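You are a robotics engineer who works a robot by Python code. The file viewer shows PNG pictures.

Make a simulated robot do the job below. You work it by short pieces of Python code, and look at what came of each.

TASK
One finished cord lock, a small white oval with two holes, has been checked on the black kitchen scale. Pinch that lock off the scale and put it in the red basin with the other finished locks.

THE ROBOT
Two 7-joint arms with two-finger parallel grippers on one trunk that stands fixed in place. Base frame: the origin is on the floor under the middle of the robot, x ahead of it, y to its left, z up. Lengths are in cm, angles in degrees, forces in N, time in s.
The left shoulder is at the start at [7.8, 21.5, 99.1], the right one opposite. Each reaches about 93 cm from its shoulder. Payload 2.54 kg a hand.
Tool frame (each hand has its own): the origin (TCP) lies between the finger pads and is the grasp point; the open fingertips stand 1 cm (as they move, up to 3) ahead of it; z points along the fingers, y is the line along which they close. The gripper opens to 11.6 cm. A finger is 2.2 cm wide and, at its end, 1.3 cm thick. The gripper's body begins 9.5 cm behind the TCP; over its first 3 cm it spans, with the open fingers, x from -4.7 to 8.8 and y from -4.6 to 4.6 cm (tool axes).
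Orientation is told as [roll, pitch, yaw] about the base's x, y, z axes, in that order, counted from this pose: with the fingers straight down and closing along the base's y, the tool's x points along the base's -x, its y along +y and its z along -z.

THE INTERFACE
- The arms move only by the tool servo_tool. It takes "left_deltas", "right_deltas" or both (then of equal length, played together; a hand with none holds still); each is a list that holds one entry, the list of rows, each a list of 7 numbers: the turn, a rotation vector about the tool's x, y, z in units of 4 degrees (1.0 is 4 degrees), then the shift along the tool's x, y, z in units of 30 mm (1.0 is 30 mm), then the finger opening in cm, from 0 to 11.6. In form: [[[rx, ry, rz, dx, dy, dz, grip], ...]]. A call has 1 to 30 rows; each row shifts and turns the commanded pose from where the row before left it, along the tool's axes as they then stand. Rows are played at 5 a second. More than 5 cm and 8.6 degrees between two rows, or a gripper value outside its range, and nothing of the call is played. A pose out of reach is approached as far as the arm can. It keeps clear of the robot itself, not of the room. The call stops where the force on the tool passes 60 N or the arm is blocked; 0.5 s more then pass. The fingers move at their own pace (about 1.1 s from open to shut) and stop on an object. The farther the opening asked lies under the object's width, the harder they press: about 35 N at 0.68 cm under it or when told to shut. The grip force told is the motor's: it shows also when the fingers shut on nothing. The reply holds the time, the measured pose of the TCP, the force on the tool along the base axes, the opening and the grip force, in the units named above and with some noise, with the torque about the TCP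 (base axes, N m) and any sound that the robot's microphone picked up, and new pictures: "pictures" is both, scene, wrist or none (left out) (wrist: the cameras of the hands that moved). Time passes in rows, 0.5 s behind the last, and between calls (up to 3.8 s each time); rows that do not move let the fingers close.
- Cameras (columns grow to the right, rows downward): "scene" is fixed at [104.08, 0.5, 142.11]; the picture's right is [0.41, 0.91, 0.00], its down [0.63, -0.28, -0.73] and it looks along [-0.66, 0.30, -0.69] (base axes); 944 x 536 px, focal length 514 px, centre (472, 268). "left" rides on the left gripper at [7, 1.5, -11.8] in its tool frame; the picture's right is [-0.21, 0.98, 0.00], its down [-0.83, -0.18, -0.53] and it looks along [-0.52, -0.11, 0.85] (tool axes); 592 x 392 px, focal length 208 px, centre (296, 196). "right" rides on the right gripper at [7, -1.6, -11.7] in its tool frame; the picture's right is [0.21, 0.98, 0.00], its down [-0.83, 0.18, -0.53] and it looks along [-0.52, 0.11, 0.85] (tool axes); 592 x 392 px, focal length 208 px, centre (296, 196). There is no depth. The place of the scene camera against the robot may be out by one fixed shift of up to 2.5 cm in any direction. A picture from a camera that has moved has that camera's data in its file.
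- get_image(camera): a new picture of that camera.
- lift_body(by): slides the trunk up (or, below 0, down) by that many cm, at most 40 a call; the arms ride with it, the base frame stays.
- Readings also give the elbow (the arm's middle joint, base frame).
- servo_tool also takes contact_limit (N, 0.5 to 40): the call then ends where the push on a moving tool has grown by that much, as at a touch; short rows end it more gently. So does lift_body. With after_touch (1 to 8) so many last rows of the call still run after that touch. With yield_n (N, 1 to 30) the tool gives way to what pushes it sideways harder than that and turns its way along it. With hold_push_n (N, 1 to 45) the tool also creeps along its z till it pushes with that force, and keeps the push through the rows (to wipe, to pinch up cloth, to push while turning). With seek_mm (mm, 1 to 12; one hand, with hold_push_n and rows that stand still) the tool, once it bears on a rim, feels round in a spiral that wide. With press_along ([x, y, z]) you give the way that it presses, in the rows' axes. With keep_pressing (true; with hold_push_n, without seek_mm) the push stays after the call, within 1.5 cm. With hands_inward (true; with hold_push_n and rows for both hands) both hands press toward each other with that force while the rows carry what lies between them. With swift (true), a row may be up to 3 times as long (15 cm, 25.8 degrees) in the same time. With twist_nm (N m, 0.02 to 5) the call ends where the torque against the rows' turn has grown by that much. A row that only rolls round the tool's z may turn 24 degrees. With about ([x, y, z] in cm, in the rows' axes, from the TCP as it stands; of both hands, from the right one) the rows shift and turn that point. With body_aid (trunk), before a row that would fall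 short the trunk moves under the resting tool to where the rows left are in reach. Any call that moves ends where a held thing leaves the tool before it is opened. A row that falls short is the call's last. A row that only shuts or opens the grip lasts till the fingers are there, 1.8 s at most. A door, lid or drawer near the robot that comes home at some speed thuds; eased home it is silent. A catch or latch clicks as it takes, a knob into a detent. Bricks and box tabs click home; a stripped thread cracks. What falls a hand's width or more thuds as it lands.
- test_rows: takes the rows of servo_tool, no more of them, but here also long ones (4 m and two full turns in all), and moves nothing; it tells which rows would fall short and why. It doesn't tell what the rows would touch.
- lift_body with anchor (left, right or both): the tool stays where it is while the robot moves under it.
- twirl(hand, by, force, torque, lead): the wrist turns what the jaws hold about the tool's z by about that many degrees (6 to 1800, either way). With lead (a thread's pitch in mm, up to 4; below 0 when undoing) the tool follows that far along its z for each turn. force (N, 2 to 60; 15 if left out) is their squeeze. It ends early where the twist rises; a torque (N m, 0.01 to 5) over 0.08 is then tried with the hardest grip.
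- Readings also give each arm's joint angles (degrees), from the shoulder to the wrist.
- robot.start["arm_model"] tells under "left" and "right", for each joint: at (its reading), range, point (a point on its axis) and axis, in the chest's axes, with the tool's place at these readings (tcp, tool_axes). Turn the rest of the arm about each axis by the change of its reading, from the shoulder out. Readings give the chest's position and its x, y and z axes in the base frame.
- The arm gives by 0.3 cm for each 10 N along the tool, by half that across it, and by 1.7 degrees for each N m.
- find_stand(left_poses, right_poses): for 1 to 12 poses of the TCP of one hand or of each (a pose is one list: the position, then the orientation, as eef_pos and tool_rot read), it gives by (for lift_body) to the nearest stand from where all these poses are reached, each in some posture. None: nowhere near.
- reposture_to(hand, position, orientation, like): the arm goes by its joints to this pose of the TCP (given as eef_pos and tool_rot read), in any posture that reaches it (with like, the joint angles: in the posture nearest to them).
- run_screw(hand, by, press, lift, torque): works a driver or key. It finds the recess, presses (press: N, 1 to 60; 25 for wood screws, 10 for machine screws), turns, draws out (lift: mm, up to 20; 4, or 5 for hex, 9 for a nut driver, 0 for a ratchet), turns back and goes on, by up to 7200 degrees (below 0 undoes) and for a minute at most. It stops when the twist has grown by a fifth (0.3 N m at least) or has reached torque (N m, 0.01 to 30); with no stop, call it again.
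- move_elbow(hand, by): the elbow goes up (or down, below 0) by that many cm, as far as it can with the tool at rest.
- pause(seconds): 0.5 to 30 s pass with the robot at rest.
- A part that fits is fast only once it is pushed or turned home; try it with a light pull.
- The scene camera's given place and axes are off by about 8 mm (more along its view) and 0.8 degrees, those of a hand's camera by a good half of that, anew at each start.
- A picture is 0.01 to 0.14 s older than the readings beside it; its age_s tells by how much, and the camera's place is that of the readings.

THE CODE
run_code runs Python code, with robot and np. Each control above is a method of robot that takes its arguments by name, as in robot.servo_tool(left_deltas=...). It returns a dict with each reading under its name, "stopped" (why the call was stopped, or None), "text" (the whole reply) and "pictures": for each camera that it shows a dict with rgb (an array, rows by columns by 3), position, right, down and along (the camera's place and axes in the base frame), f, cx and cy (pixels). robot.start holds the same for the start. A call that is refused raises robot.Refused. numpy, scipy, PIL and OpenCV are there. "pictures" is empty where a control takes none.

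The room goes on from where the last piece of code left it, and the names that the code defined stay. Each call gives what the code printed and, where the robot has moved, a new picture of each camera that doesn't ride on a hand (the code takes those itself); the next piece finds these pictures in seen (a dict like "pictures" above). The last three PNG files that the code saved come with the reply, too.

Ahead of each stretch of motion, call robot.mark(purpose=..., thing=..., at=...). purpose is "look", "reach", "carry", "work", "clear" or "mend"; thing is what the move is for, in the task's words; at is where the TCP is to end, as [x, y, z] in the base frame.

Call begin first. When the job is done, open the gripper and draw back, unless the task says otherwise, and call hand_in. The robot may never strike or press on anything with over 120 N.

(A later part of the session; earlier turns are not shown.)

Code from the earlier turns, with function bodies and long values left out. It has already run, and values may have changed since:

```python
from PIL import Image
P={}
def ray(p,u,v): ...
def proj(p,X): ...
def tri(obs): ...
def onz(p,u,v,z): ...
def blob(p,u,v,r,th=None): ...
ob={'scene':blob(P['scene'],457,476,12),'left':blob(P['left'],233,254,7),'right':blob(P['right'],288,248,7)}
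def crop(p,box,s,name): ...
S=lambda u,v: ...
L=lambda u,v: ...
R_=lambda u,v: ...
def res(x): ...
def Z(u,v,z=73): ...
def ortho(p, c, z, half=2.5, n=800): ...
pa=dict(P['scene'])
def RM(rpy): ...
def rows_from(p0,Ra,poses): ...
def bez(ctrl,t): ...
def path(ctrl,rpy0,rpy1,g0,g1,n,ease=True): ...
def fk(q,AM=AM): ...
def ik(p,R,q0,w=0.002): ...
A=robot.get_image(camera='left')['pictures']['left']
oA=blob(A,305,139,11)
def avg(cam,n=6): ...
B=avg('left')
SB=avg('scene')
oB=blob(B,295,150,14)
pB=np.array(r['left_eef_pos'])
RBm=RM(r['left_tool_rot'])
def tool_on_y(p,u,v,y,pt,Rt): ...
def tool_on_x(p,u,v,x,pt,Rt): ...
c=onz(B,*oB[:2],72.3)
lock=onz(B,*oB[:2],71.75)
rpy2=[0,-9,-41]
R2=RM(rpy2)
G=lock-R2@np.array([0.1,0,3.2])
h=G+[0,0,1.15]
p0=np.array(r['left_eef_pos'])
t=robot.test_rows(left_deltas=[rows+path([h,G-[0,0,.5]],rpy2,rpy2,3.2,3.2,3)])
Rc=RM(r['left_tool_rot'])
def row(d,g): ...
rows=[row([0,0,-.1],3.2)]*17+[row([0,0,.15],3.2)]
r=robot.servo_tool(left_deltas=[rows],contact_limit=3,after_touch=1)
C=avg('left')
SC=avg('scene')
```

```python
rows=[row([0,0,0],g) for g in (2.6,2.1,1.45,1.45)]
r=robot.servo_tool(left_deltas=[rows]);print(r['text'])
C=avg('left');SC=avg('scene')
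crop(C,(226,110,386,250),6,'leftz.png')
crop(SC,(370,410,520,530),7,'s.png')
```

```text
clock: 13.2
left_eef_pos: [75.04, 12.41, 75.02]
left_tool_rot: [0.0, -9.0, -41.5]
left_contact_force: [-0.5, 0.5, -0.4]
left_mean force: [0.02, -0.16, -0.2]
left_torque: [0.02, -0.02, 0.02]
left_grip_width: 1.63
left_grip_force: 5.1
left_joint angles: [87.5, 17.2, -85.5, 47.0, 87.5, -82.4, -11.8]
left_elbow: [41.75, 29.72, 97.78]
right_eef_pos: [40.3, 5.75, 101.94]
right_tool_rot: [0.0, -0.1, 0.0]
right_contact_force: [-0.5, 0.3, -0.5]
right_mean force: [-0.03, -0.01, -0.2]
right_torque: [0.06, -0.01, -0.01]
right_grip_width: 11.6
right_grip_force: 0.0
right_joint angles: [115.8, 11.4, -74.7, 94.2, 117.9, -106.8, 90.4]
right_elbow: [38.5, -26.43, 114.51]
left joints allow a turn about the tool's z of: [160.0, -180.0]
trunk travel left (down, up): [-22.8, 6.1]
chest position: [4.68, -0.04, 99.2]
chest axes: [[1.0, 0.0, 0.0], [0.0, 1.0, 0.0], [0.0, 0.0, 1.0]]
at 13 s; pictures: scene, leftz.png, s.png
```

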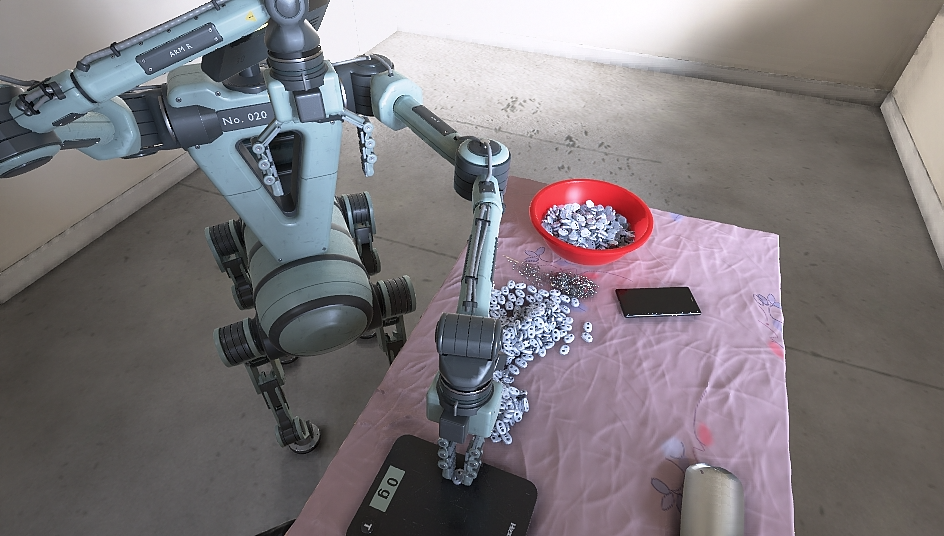

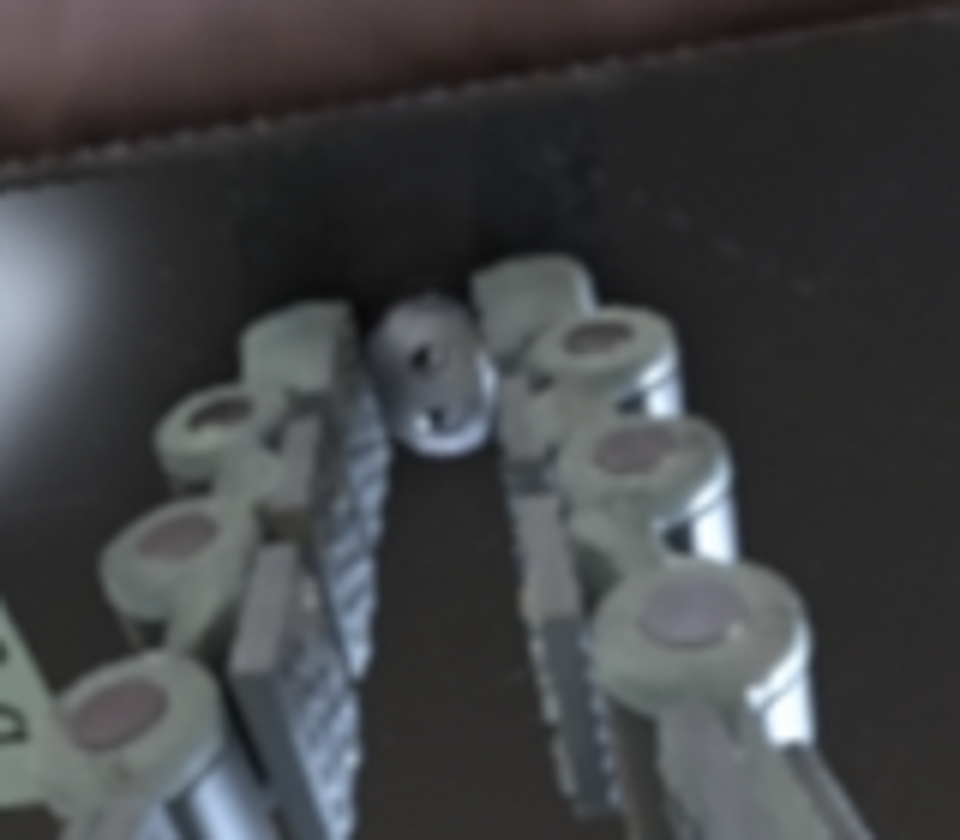

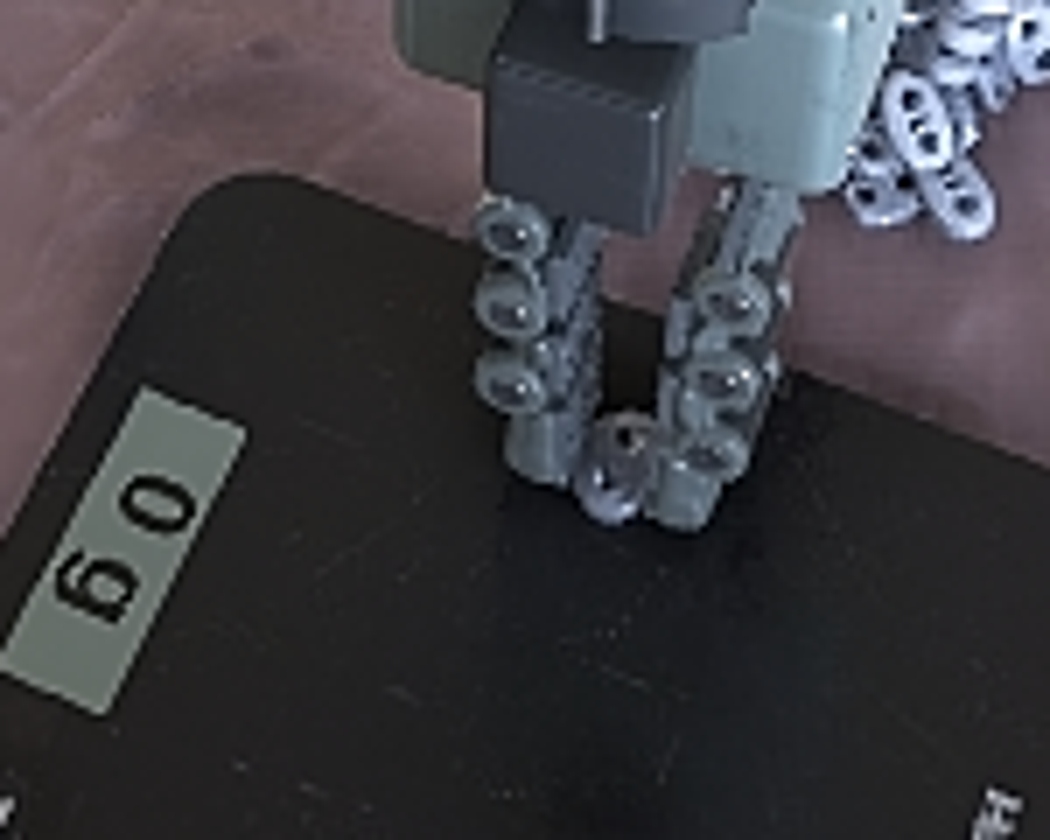

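```python
p0=np.array(r['left_eef_pos'])
hov=np.array([37.5,56.5,83.5])
for rp in ([0,0,0],[0,-5,10],[0,-9,20]):
    rows=path([p0,p0+[-2,1,16],[46,46,93],hov+[0,0,6],hov],r['left_tool_rot'],rp,1.45,1.45,26)
    print(rp,np.abs(np.linalg.norm(np.array(rows)[:,3:6],axis=1)).max()*3,robot.test_rows(left_deltas=[rows+path([hov,hov-[0,0,4]],rp,rp,1.45,1.45,3)])['text'])
print(np.array([bez([p0,p0+[-2,1,16],[46,46,93],hov+[0,0,6],hov],t) for t in np.linspace(0,1,11)]))
```

```text
[0, 0, 0] 3.9647990005763987 every row is in reach
[0, -5, 10] 3.964799000576399 every row is in reach
[0, -9, 20] 3.964799000576399 every row is in reach
[[75.04 12.41 75.02]
 [72.91 14.5  80.61]
 [68.74 19.18 84.72]
 [63.39 25.4  87.53]
 [57.59 32.27 89.2 ]
 [51.92 39.03 89.91]
 [46.86 45.12 89.79]
 [42.74 50.11 88.98]
 [39.78 53.71 87.6 ]
 [38.04 55.83 85.74]
 [37.5  56.5  83.5 ]]
at 13 s; pictures: scene
```

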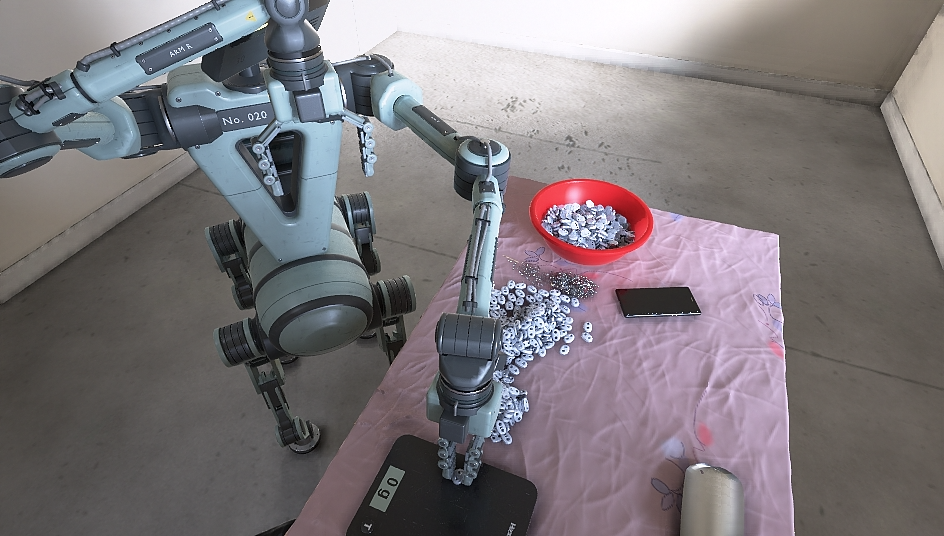

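```python
rp=[0,-5,10]
rows=path([p0,p0+[-2,1,16],[46,46,93],hov+[0,0,6],hov],r['left_tool_rot'],rp,1.45,1.45,26)
robot.mark(purpose='carry',thing='cord lock to the red basin',at=[37.5,56.5,79.5])
r=robot.servo_tool(left_deltas=[rows]);print(r['text'],r['stopped'])
D=avg('left');SD=avg('scene')
crop(D,(0,0,592,392),2,'left.png')
crop(SD,(500,120,700,290),5,'s.png')
```

```text
clock: 18.8
left_eef_pos: [37.32, 56.31, 83.59]
left_tool_rot: [0.0, -5.0, 10.0]
left_contact_force: [-0.3, -0.2, -0.2]
left_torque: [0.0, -0.01, 0.0]
left_grip_width: 1.63
left_grip_force: 5.0
left_joint angles: [98.8, 102.3, -84.2, 106.0, 91.0, -99.4, 13.5]
left_elbow: [2.14, 56.06, 98.51]
right_eef_pos: [40.3, 5.75, 101.93]
right_tool_rot: [0.0, -0.1, 0.0]
right_contact_force: [0.0, 0.6, 0.1]
right_torque: [0.02, -0.01, -0.03]
right_grip_width: 11.6
right_grip_force: 0.0
right_joint angles: [115.5, 11.4, -74.5, 94.3, 117.7, -106.9, 90.6]
right_elbow: [38.88, -26.64, 114.54]
left joints allow a turn about the tool's z of: [180.0, -150.0]
trunk travel left (down, up): [-22.8, 6.1]
chest position: [4.68, -0.04, 99.11]
chest axes: [[1.0, 0.0, -0.0001], [0.0, 1.0, 0.0], [0.0001, 0.0, 1.0]] None
at 19 s; pictures: scene, left.png, s.png
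```

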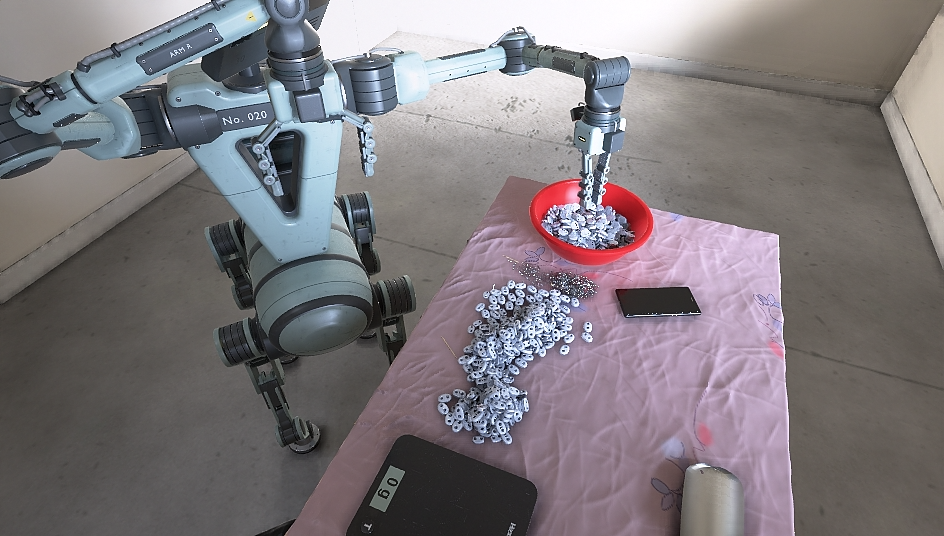

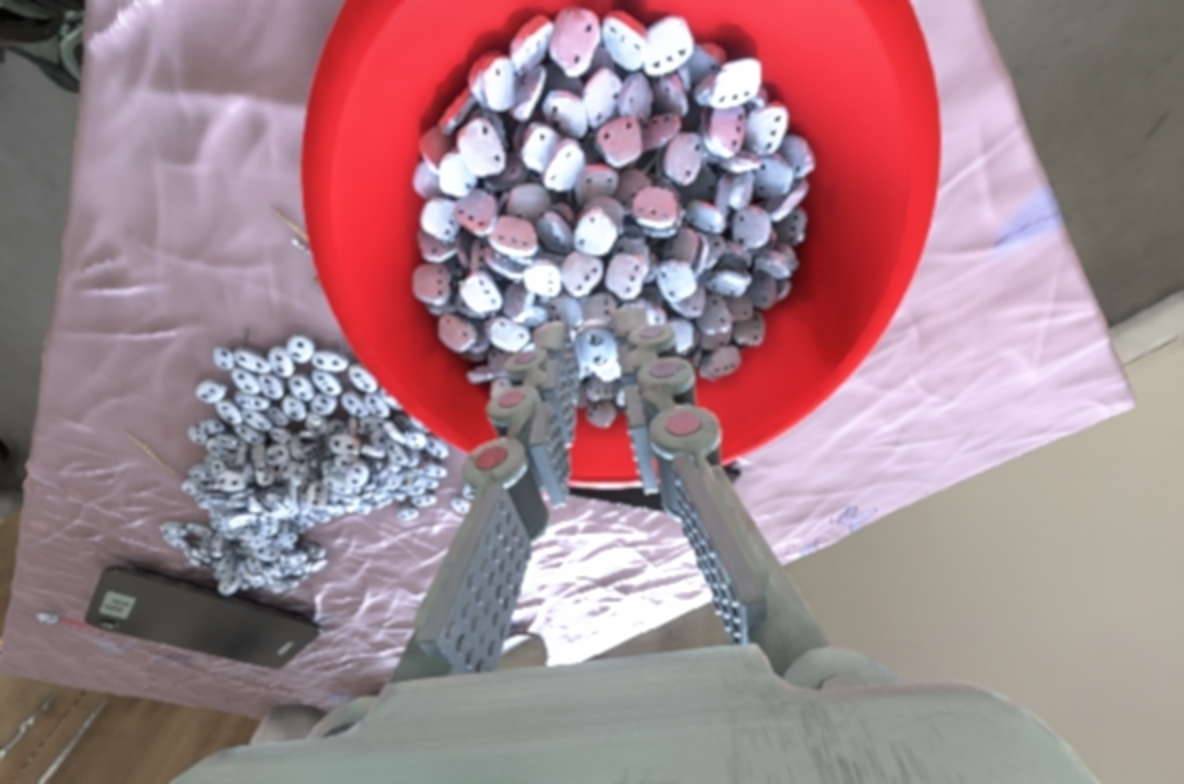

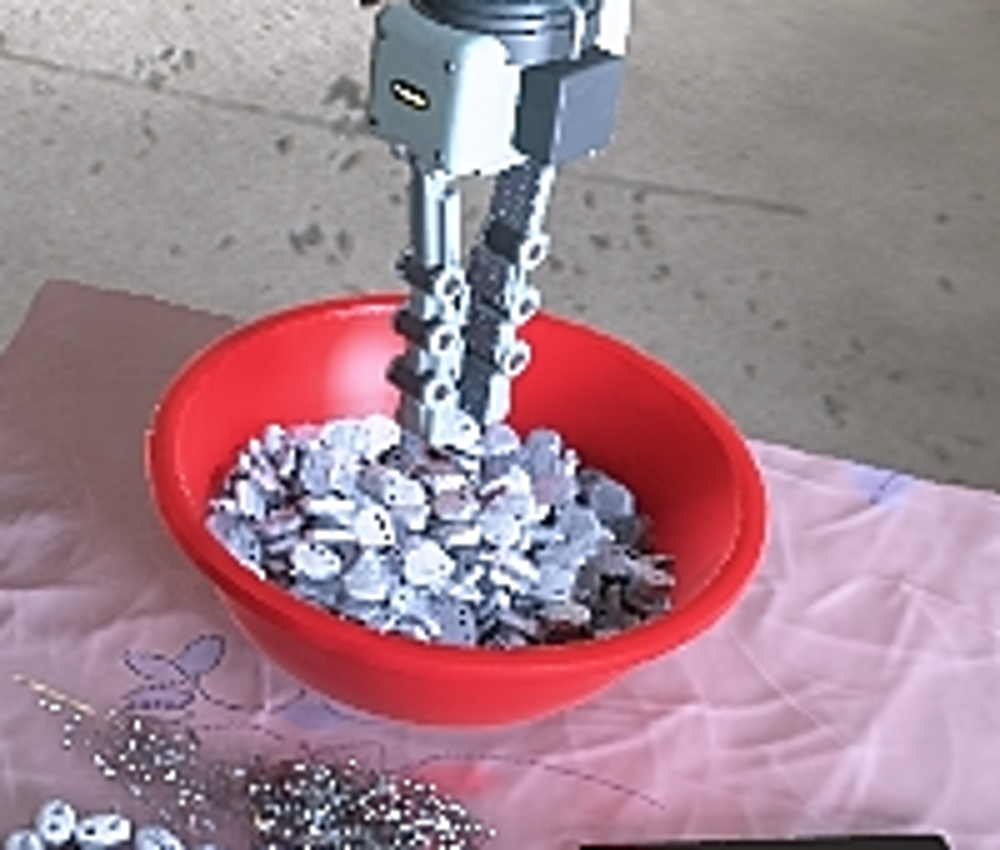

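```python
for a,b in [((447,317),(597,231)),((372,402),(543,279)),((277,445),(480,291)),((428,383),(582,274)),((495,375),(626,276)),((562,377),(677,281)),((527,265),(656,205))]:
    print(tri([L(*a),(D,b[0]/2,b[1]/2)]))
print(np.array(r['left_eef_pos'])+RM(r['left_tool_rot'])@[0,0,3.3])
```

```text
(array([34.77, 56.77, 74.91]), [array([-0.1, -0.1]), array([0.1, 0.2])])
(array([36.69, 54.1 , 75.52]), [array([-0.1, -0.1]), array([0.1, 0.1])])
(array([37.32, 50.9 , 75.19]), [array([-0.2, -0.3]), array([0.3, 0.5])])
(array([36.53, 55.97, 75.5 ]), [array([-0., -0.]), array([0. , 0.1])])
(array([36.73, 58.08, 75.62]), [array([-0.2, -0.2]), array([0.3, 0.5])])
(array([37.42, 60.69, 74.79]), [array([-0.1, -0.1]), array([0.1, 0.2])])
(array([33.89, 59.52, 74.38]), [array([-0.1, -0.1]), array([0.1, 0.2])])
[37.6  56.36 80.3 ]
at 19 s; pictures: none, as the robot has not moved
```

```python
p0=np.array(r['left_eef_pos'])
end=np.array([p0[0],p0[1]+.2,79.4])
robot.mark(purpose='carry',thing='cord lock to the red basin',at=end.tolist())
r=robot.servo_tool(left_deltas=[path([p0,end],rp,rp,1.45,1.45,10)],contact_limit=3);print(r['text'],r['stopped'])
E=avg('left');SE=avg('scene')
crop(E,(196,80,416,260),5,'left.png')
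crop(SE,(500,120,700,290),5,'s.png')
```

```text
clock: 21.4
left_eef_pos: [37.24, 56.45, 79.4]
left_tool_rot: [0.0, -5.0, 10.0]
left_contact_force: [-1.2, -0.4, 0.3]
left_torque: [0.03, -0.02, 0.01]
left_grip_width: 1.63
left_grip_force: 4.7
left_joint angles: [95.3, 103.8, -88.2, 106.9, 89.7, -92.0, 13.0]
left_elbow: [1.51, 55.93, 98.43]
right_eef_pos: [40.3, 5.75, 101.94]
right_tool_rot: [0.0, -0.1, 0.0]
right_contact_force: [-1.0, 0.0, -0.1]
right_torque: [-0.02, 0.05, -0.02]
right_grip_width: 11.6
right_grip_force: 0.0
right_joint angles: [115.5, 11.4, -74.5, 94.3, 117.7, -106.9, 90.6]
right_elbow: [38.88, -26.64, 114.54]
left joints allow a turn about the tool's z of: [180.0, -150.0]
trunk travel left (down, up): [-22.8, 6.1]
chest position: [4.68, -0.04, 99.11]
chest axes: [[1.0, 0.0, 0.0], [0.0, 1.0, 0.0], [0.0, 0.0, 1.0]] None
at 21 s; pictures: scene, left.png, s.png
```

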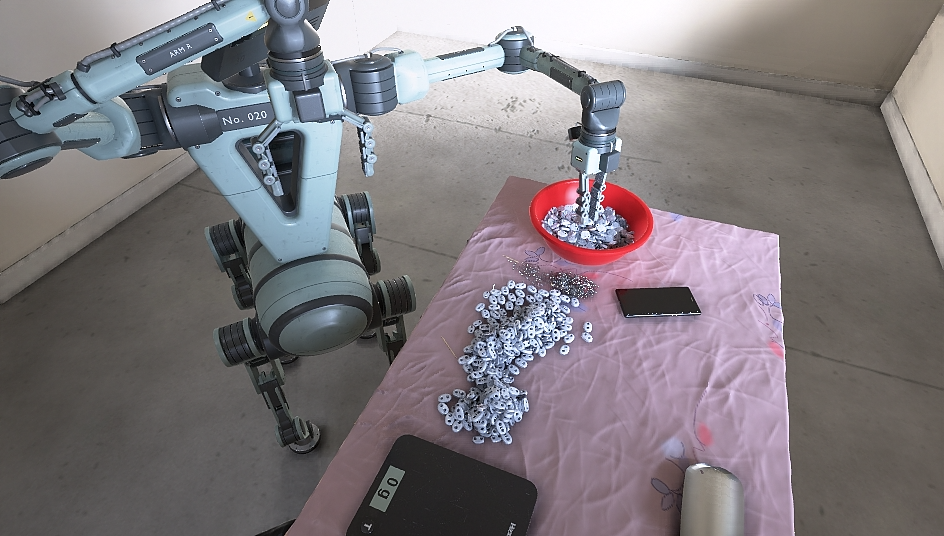

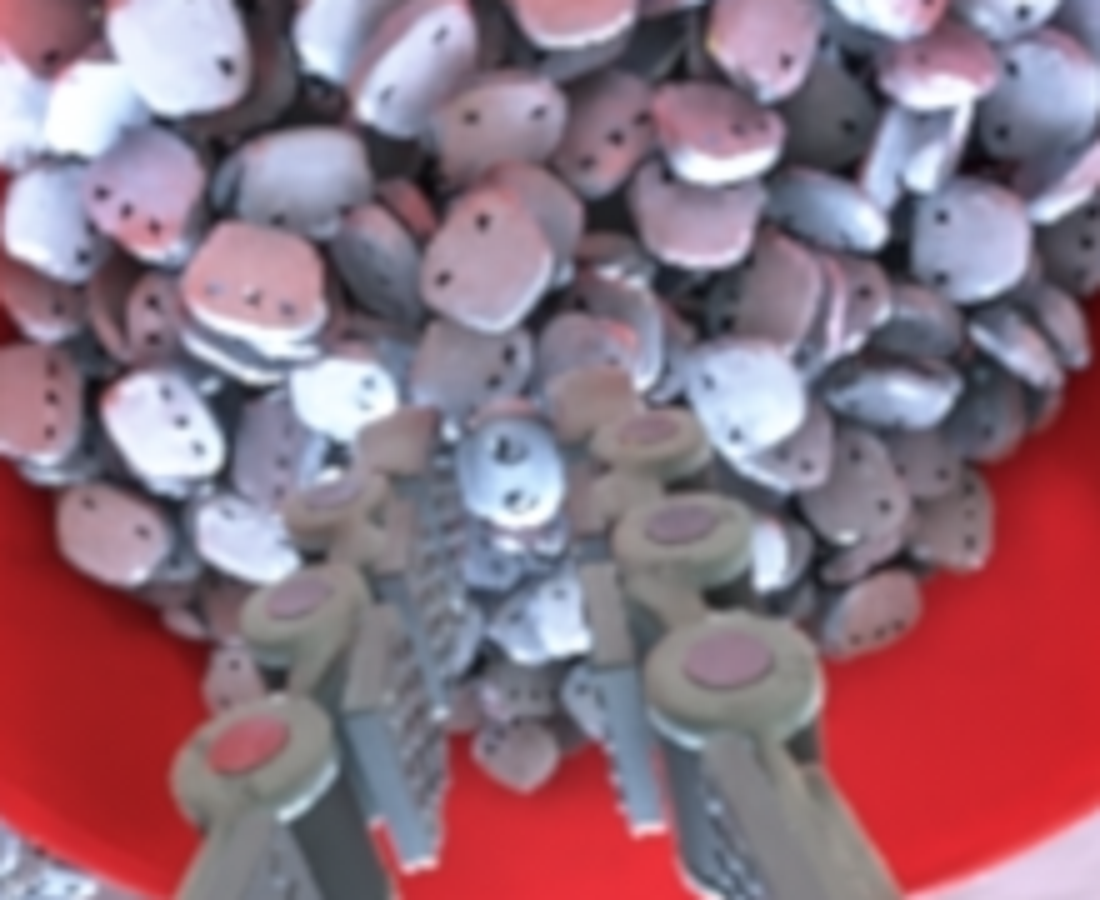

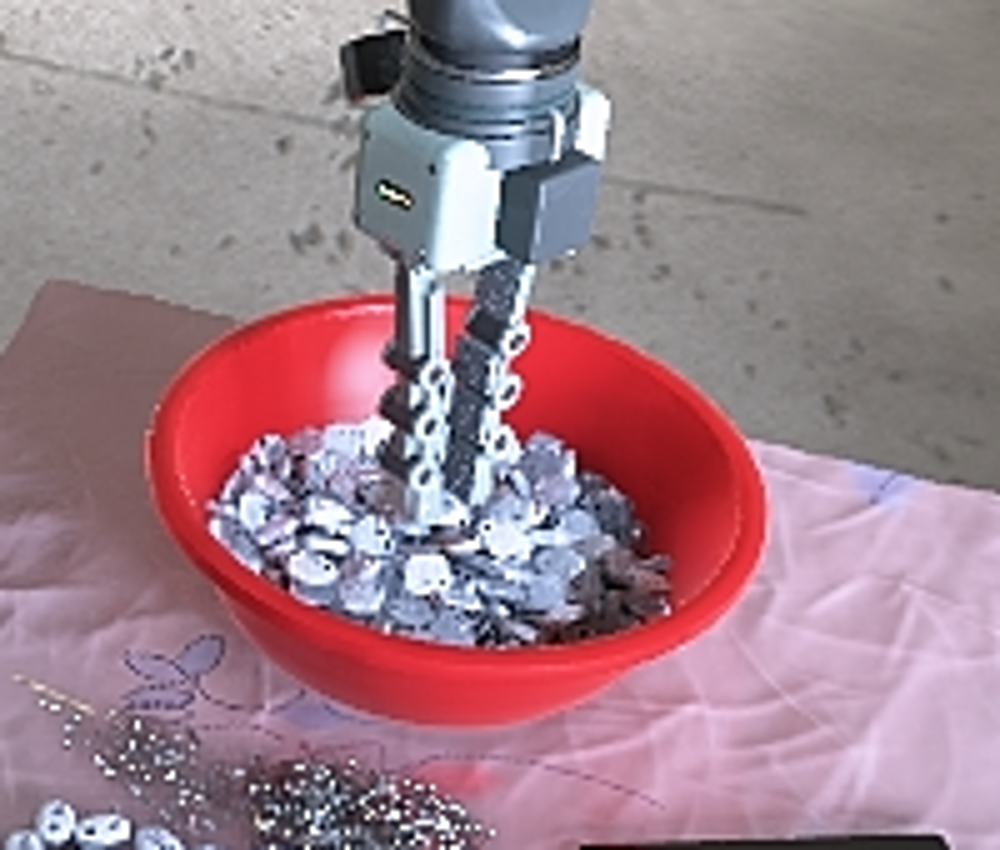

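```python
p0=np.array(r['left_eef_pos']);up=p0+[0,-1,14]
rows=[[0,0,0,0,0,0,g] for g in (1.9,2.3,2.8,3.2)]+path([p0,p0+[0,0,7],up],rp,rp,3.2,8,10)
t=robot.test_rows(left_deltas=[rows]);print(t['text'])
if 'would fall short' not in t['text']:
    robot.mark(purpose='clear',thing='cord lock in the red basin',at=up.tolist())
    r=robot.servo_tool(left_deltas=[rows]);print(r['text'],r['stopped'])
    F=avg('left');SF=avg('scene')
    crop(F,(0,0,592,392),2,'left.png')
    crop(F,(216,20,386,190),6,'leftz.png');print((proj(F,[37.5,56.5,75.8])-[216,20])*6)
    crop(SF,(500,120,700,290),5,'s.png')
```

```text
every row is in reach
clock: 24.8
left_eef_pos: [37.3, 55.52, 93.31]
left_tool_rot: [0.1, -5.3, 10.3]
left_contact_force: [-0.6, 0.2, -0.6]
left_torque: [-0.02, 0.01, -0.01]
left_grip_width: 7.89
left_grip_force: 0.1
left_joint angles: [100.4, 96.1, -69.9, 101.4, 93.7, -115.2, 16.2]
left_elbow: [6.08, 56.59, 99.46]
right_eef_pos: [40.29, 5.76, 101.94]
right_tool_rot: [0.0, -0.2, 0.0]
right_contact_force: [0.3, 0.6, -0.4]
right_torque: [-0.04, 0.02, -0.01]
right_grip_width: 11.6
right_grip_force: 0.0
right_joint angles: [115.5, 11.4, -74.5, 94.3, 117.7, -106.9, 90.6]
right_elbow: [38.88, -26.64, 114.54]
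left joints allow a turn about the tool's z of: [180.0, -150.0]
trunk travel left (down, up): [-22.8, 6.1]
chest position: [4.68, -0.04, 99.11]
chest axes: [[1.0, 0.0, 0.0], [0.0, 1.0, 0.0], [0.0, 0.0, 1.0]] None
[513.72 584.92]
at 25 s; pictures: scene, left.png, leftz.png, s.png
```

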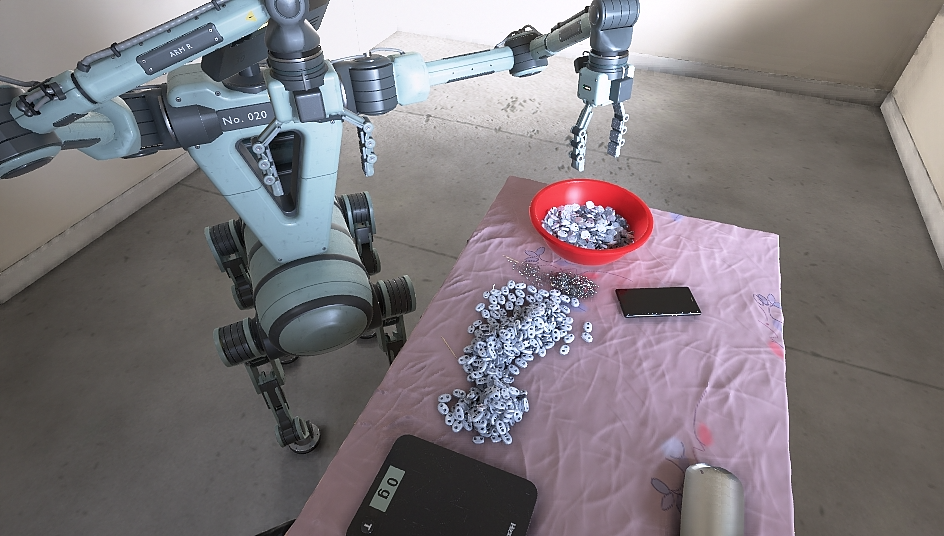

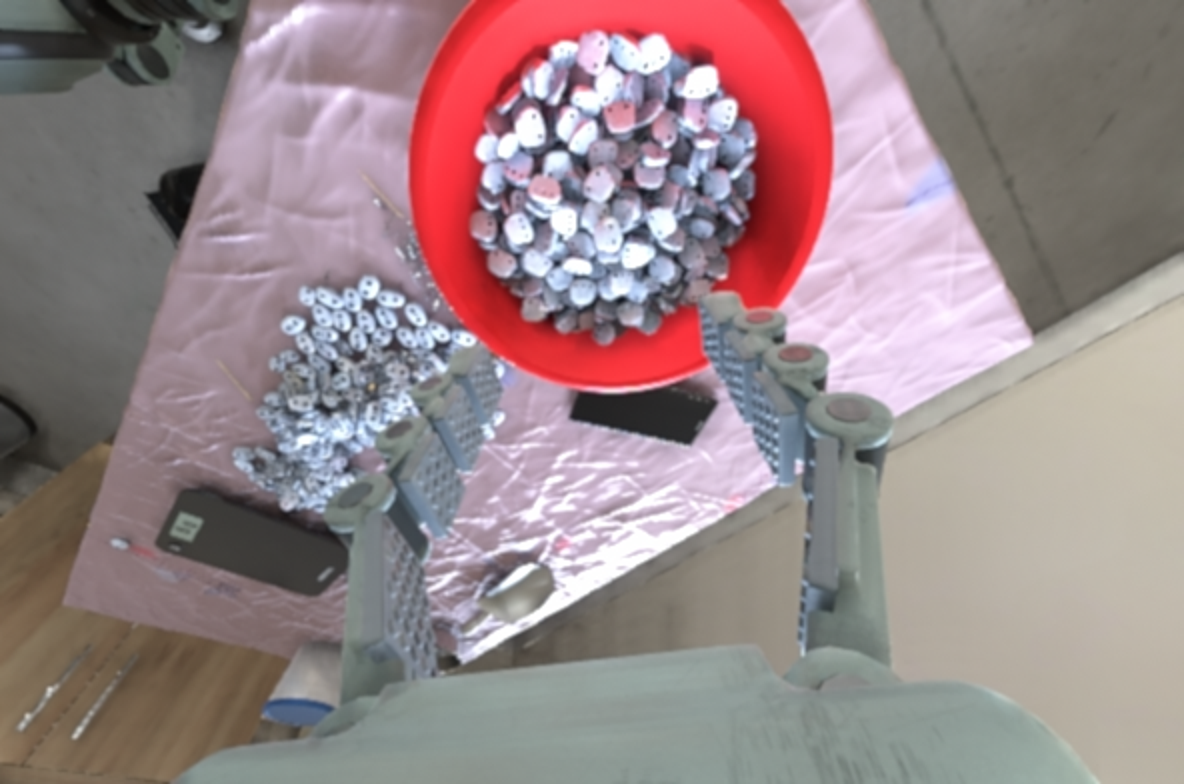

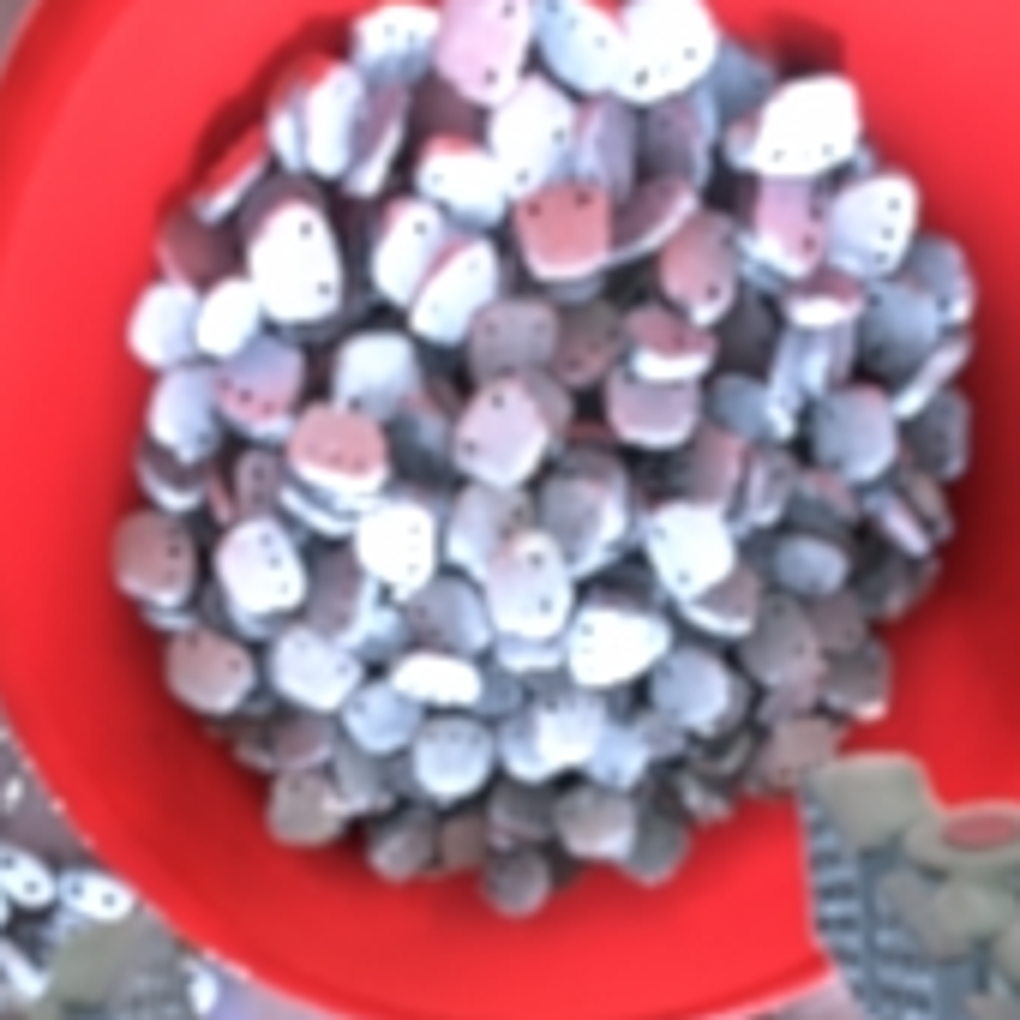

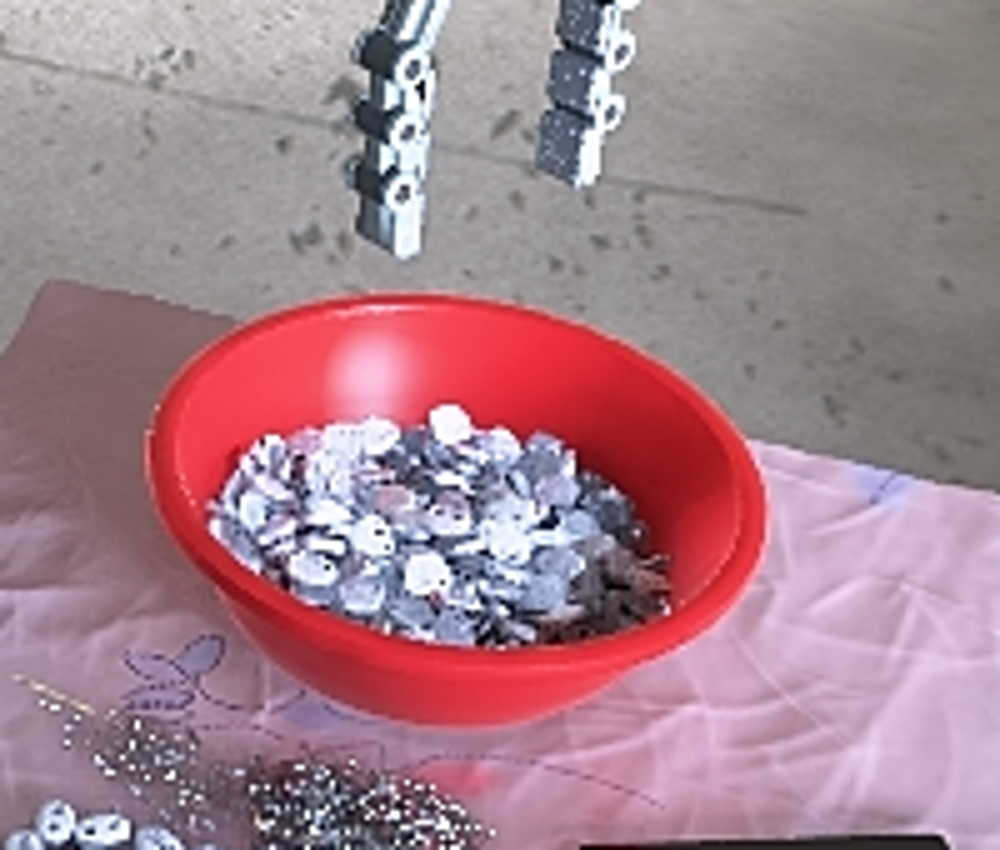

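Request:
hand_in()

```text
Handed in.
```

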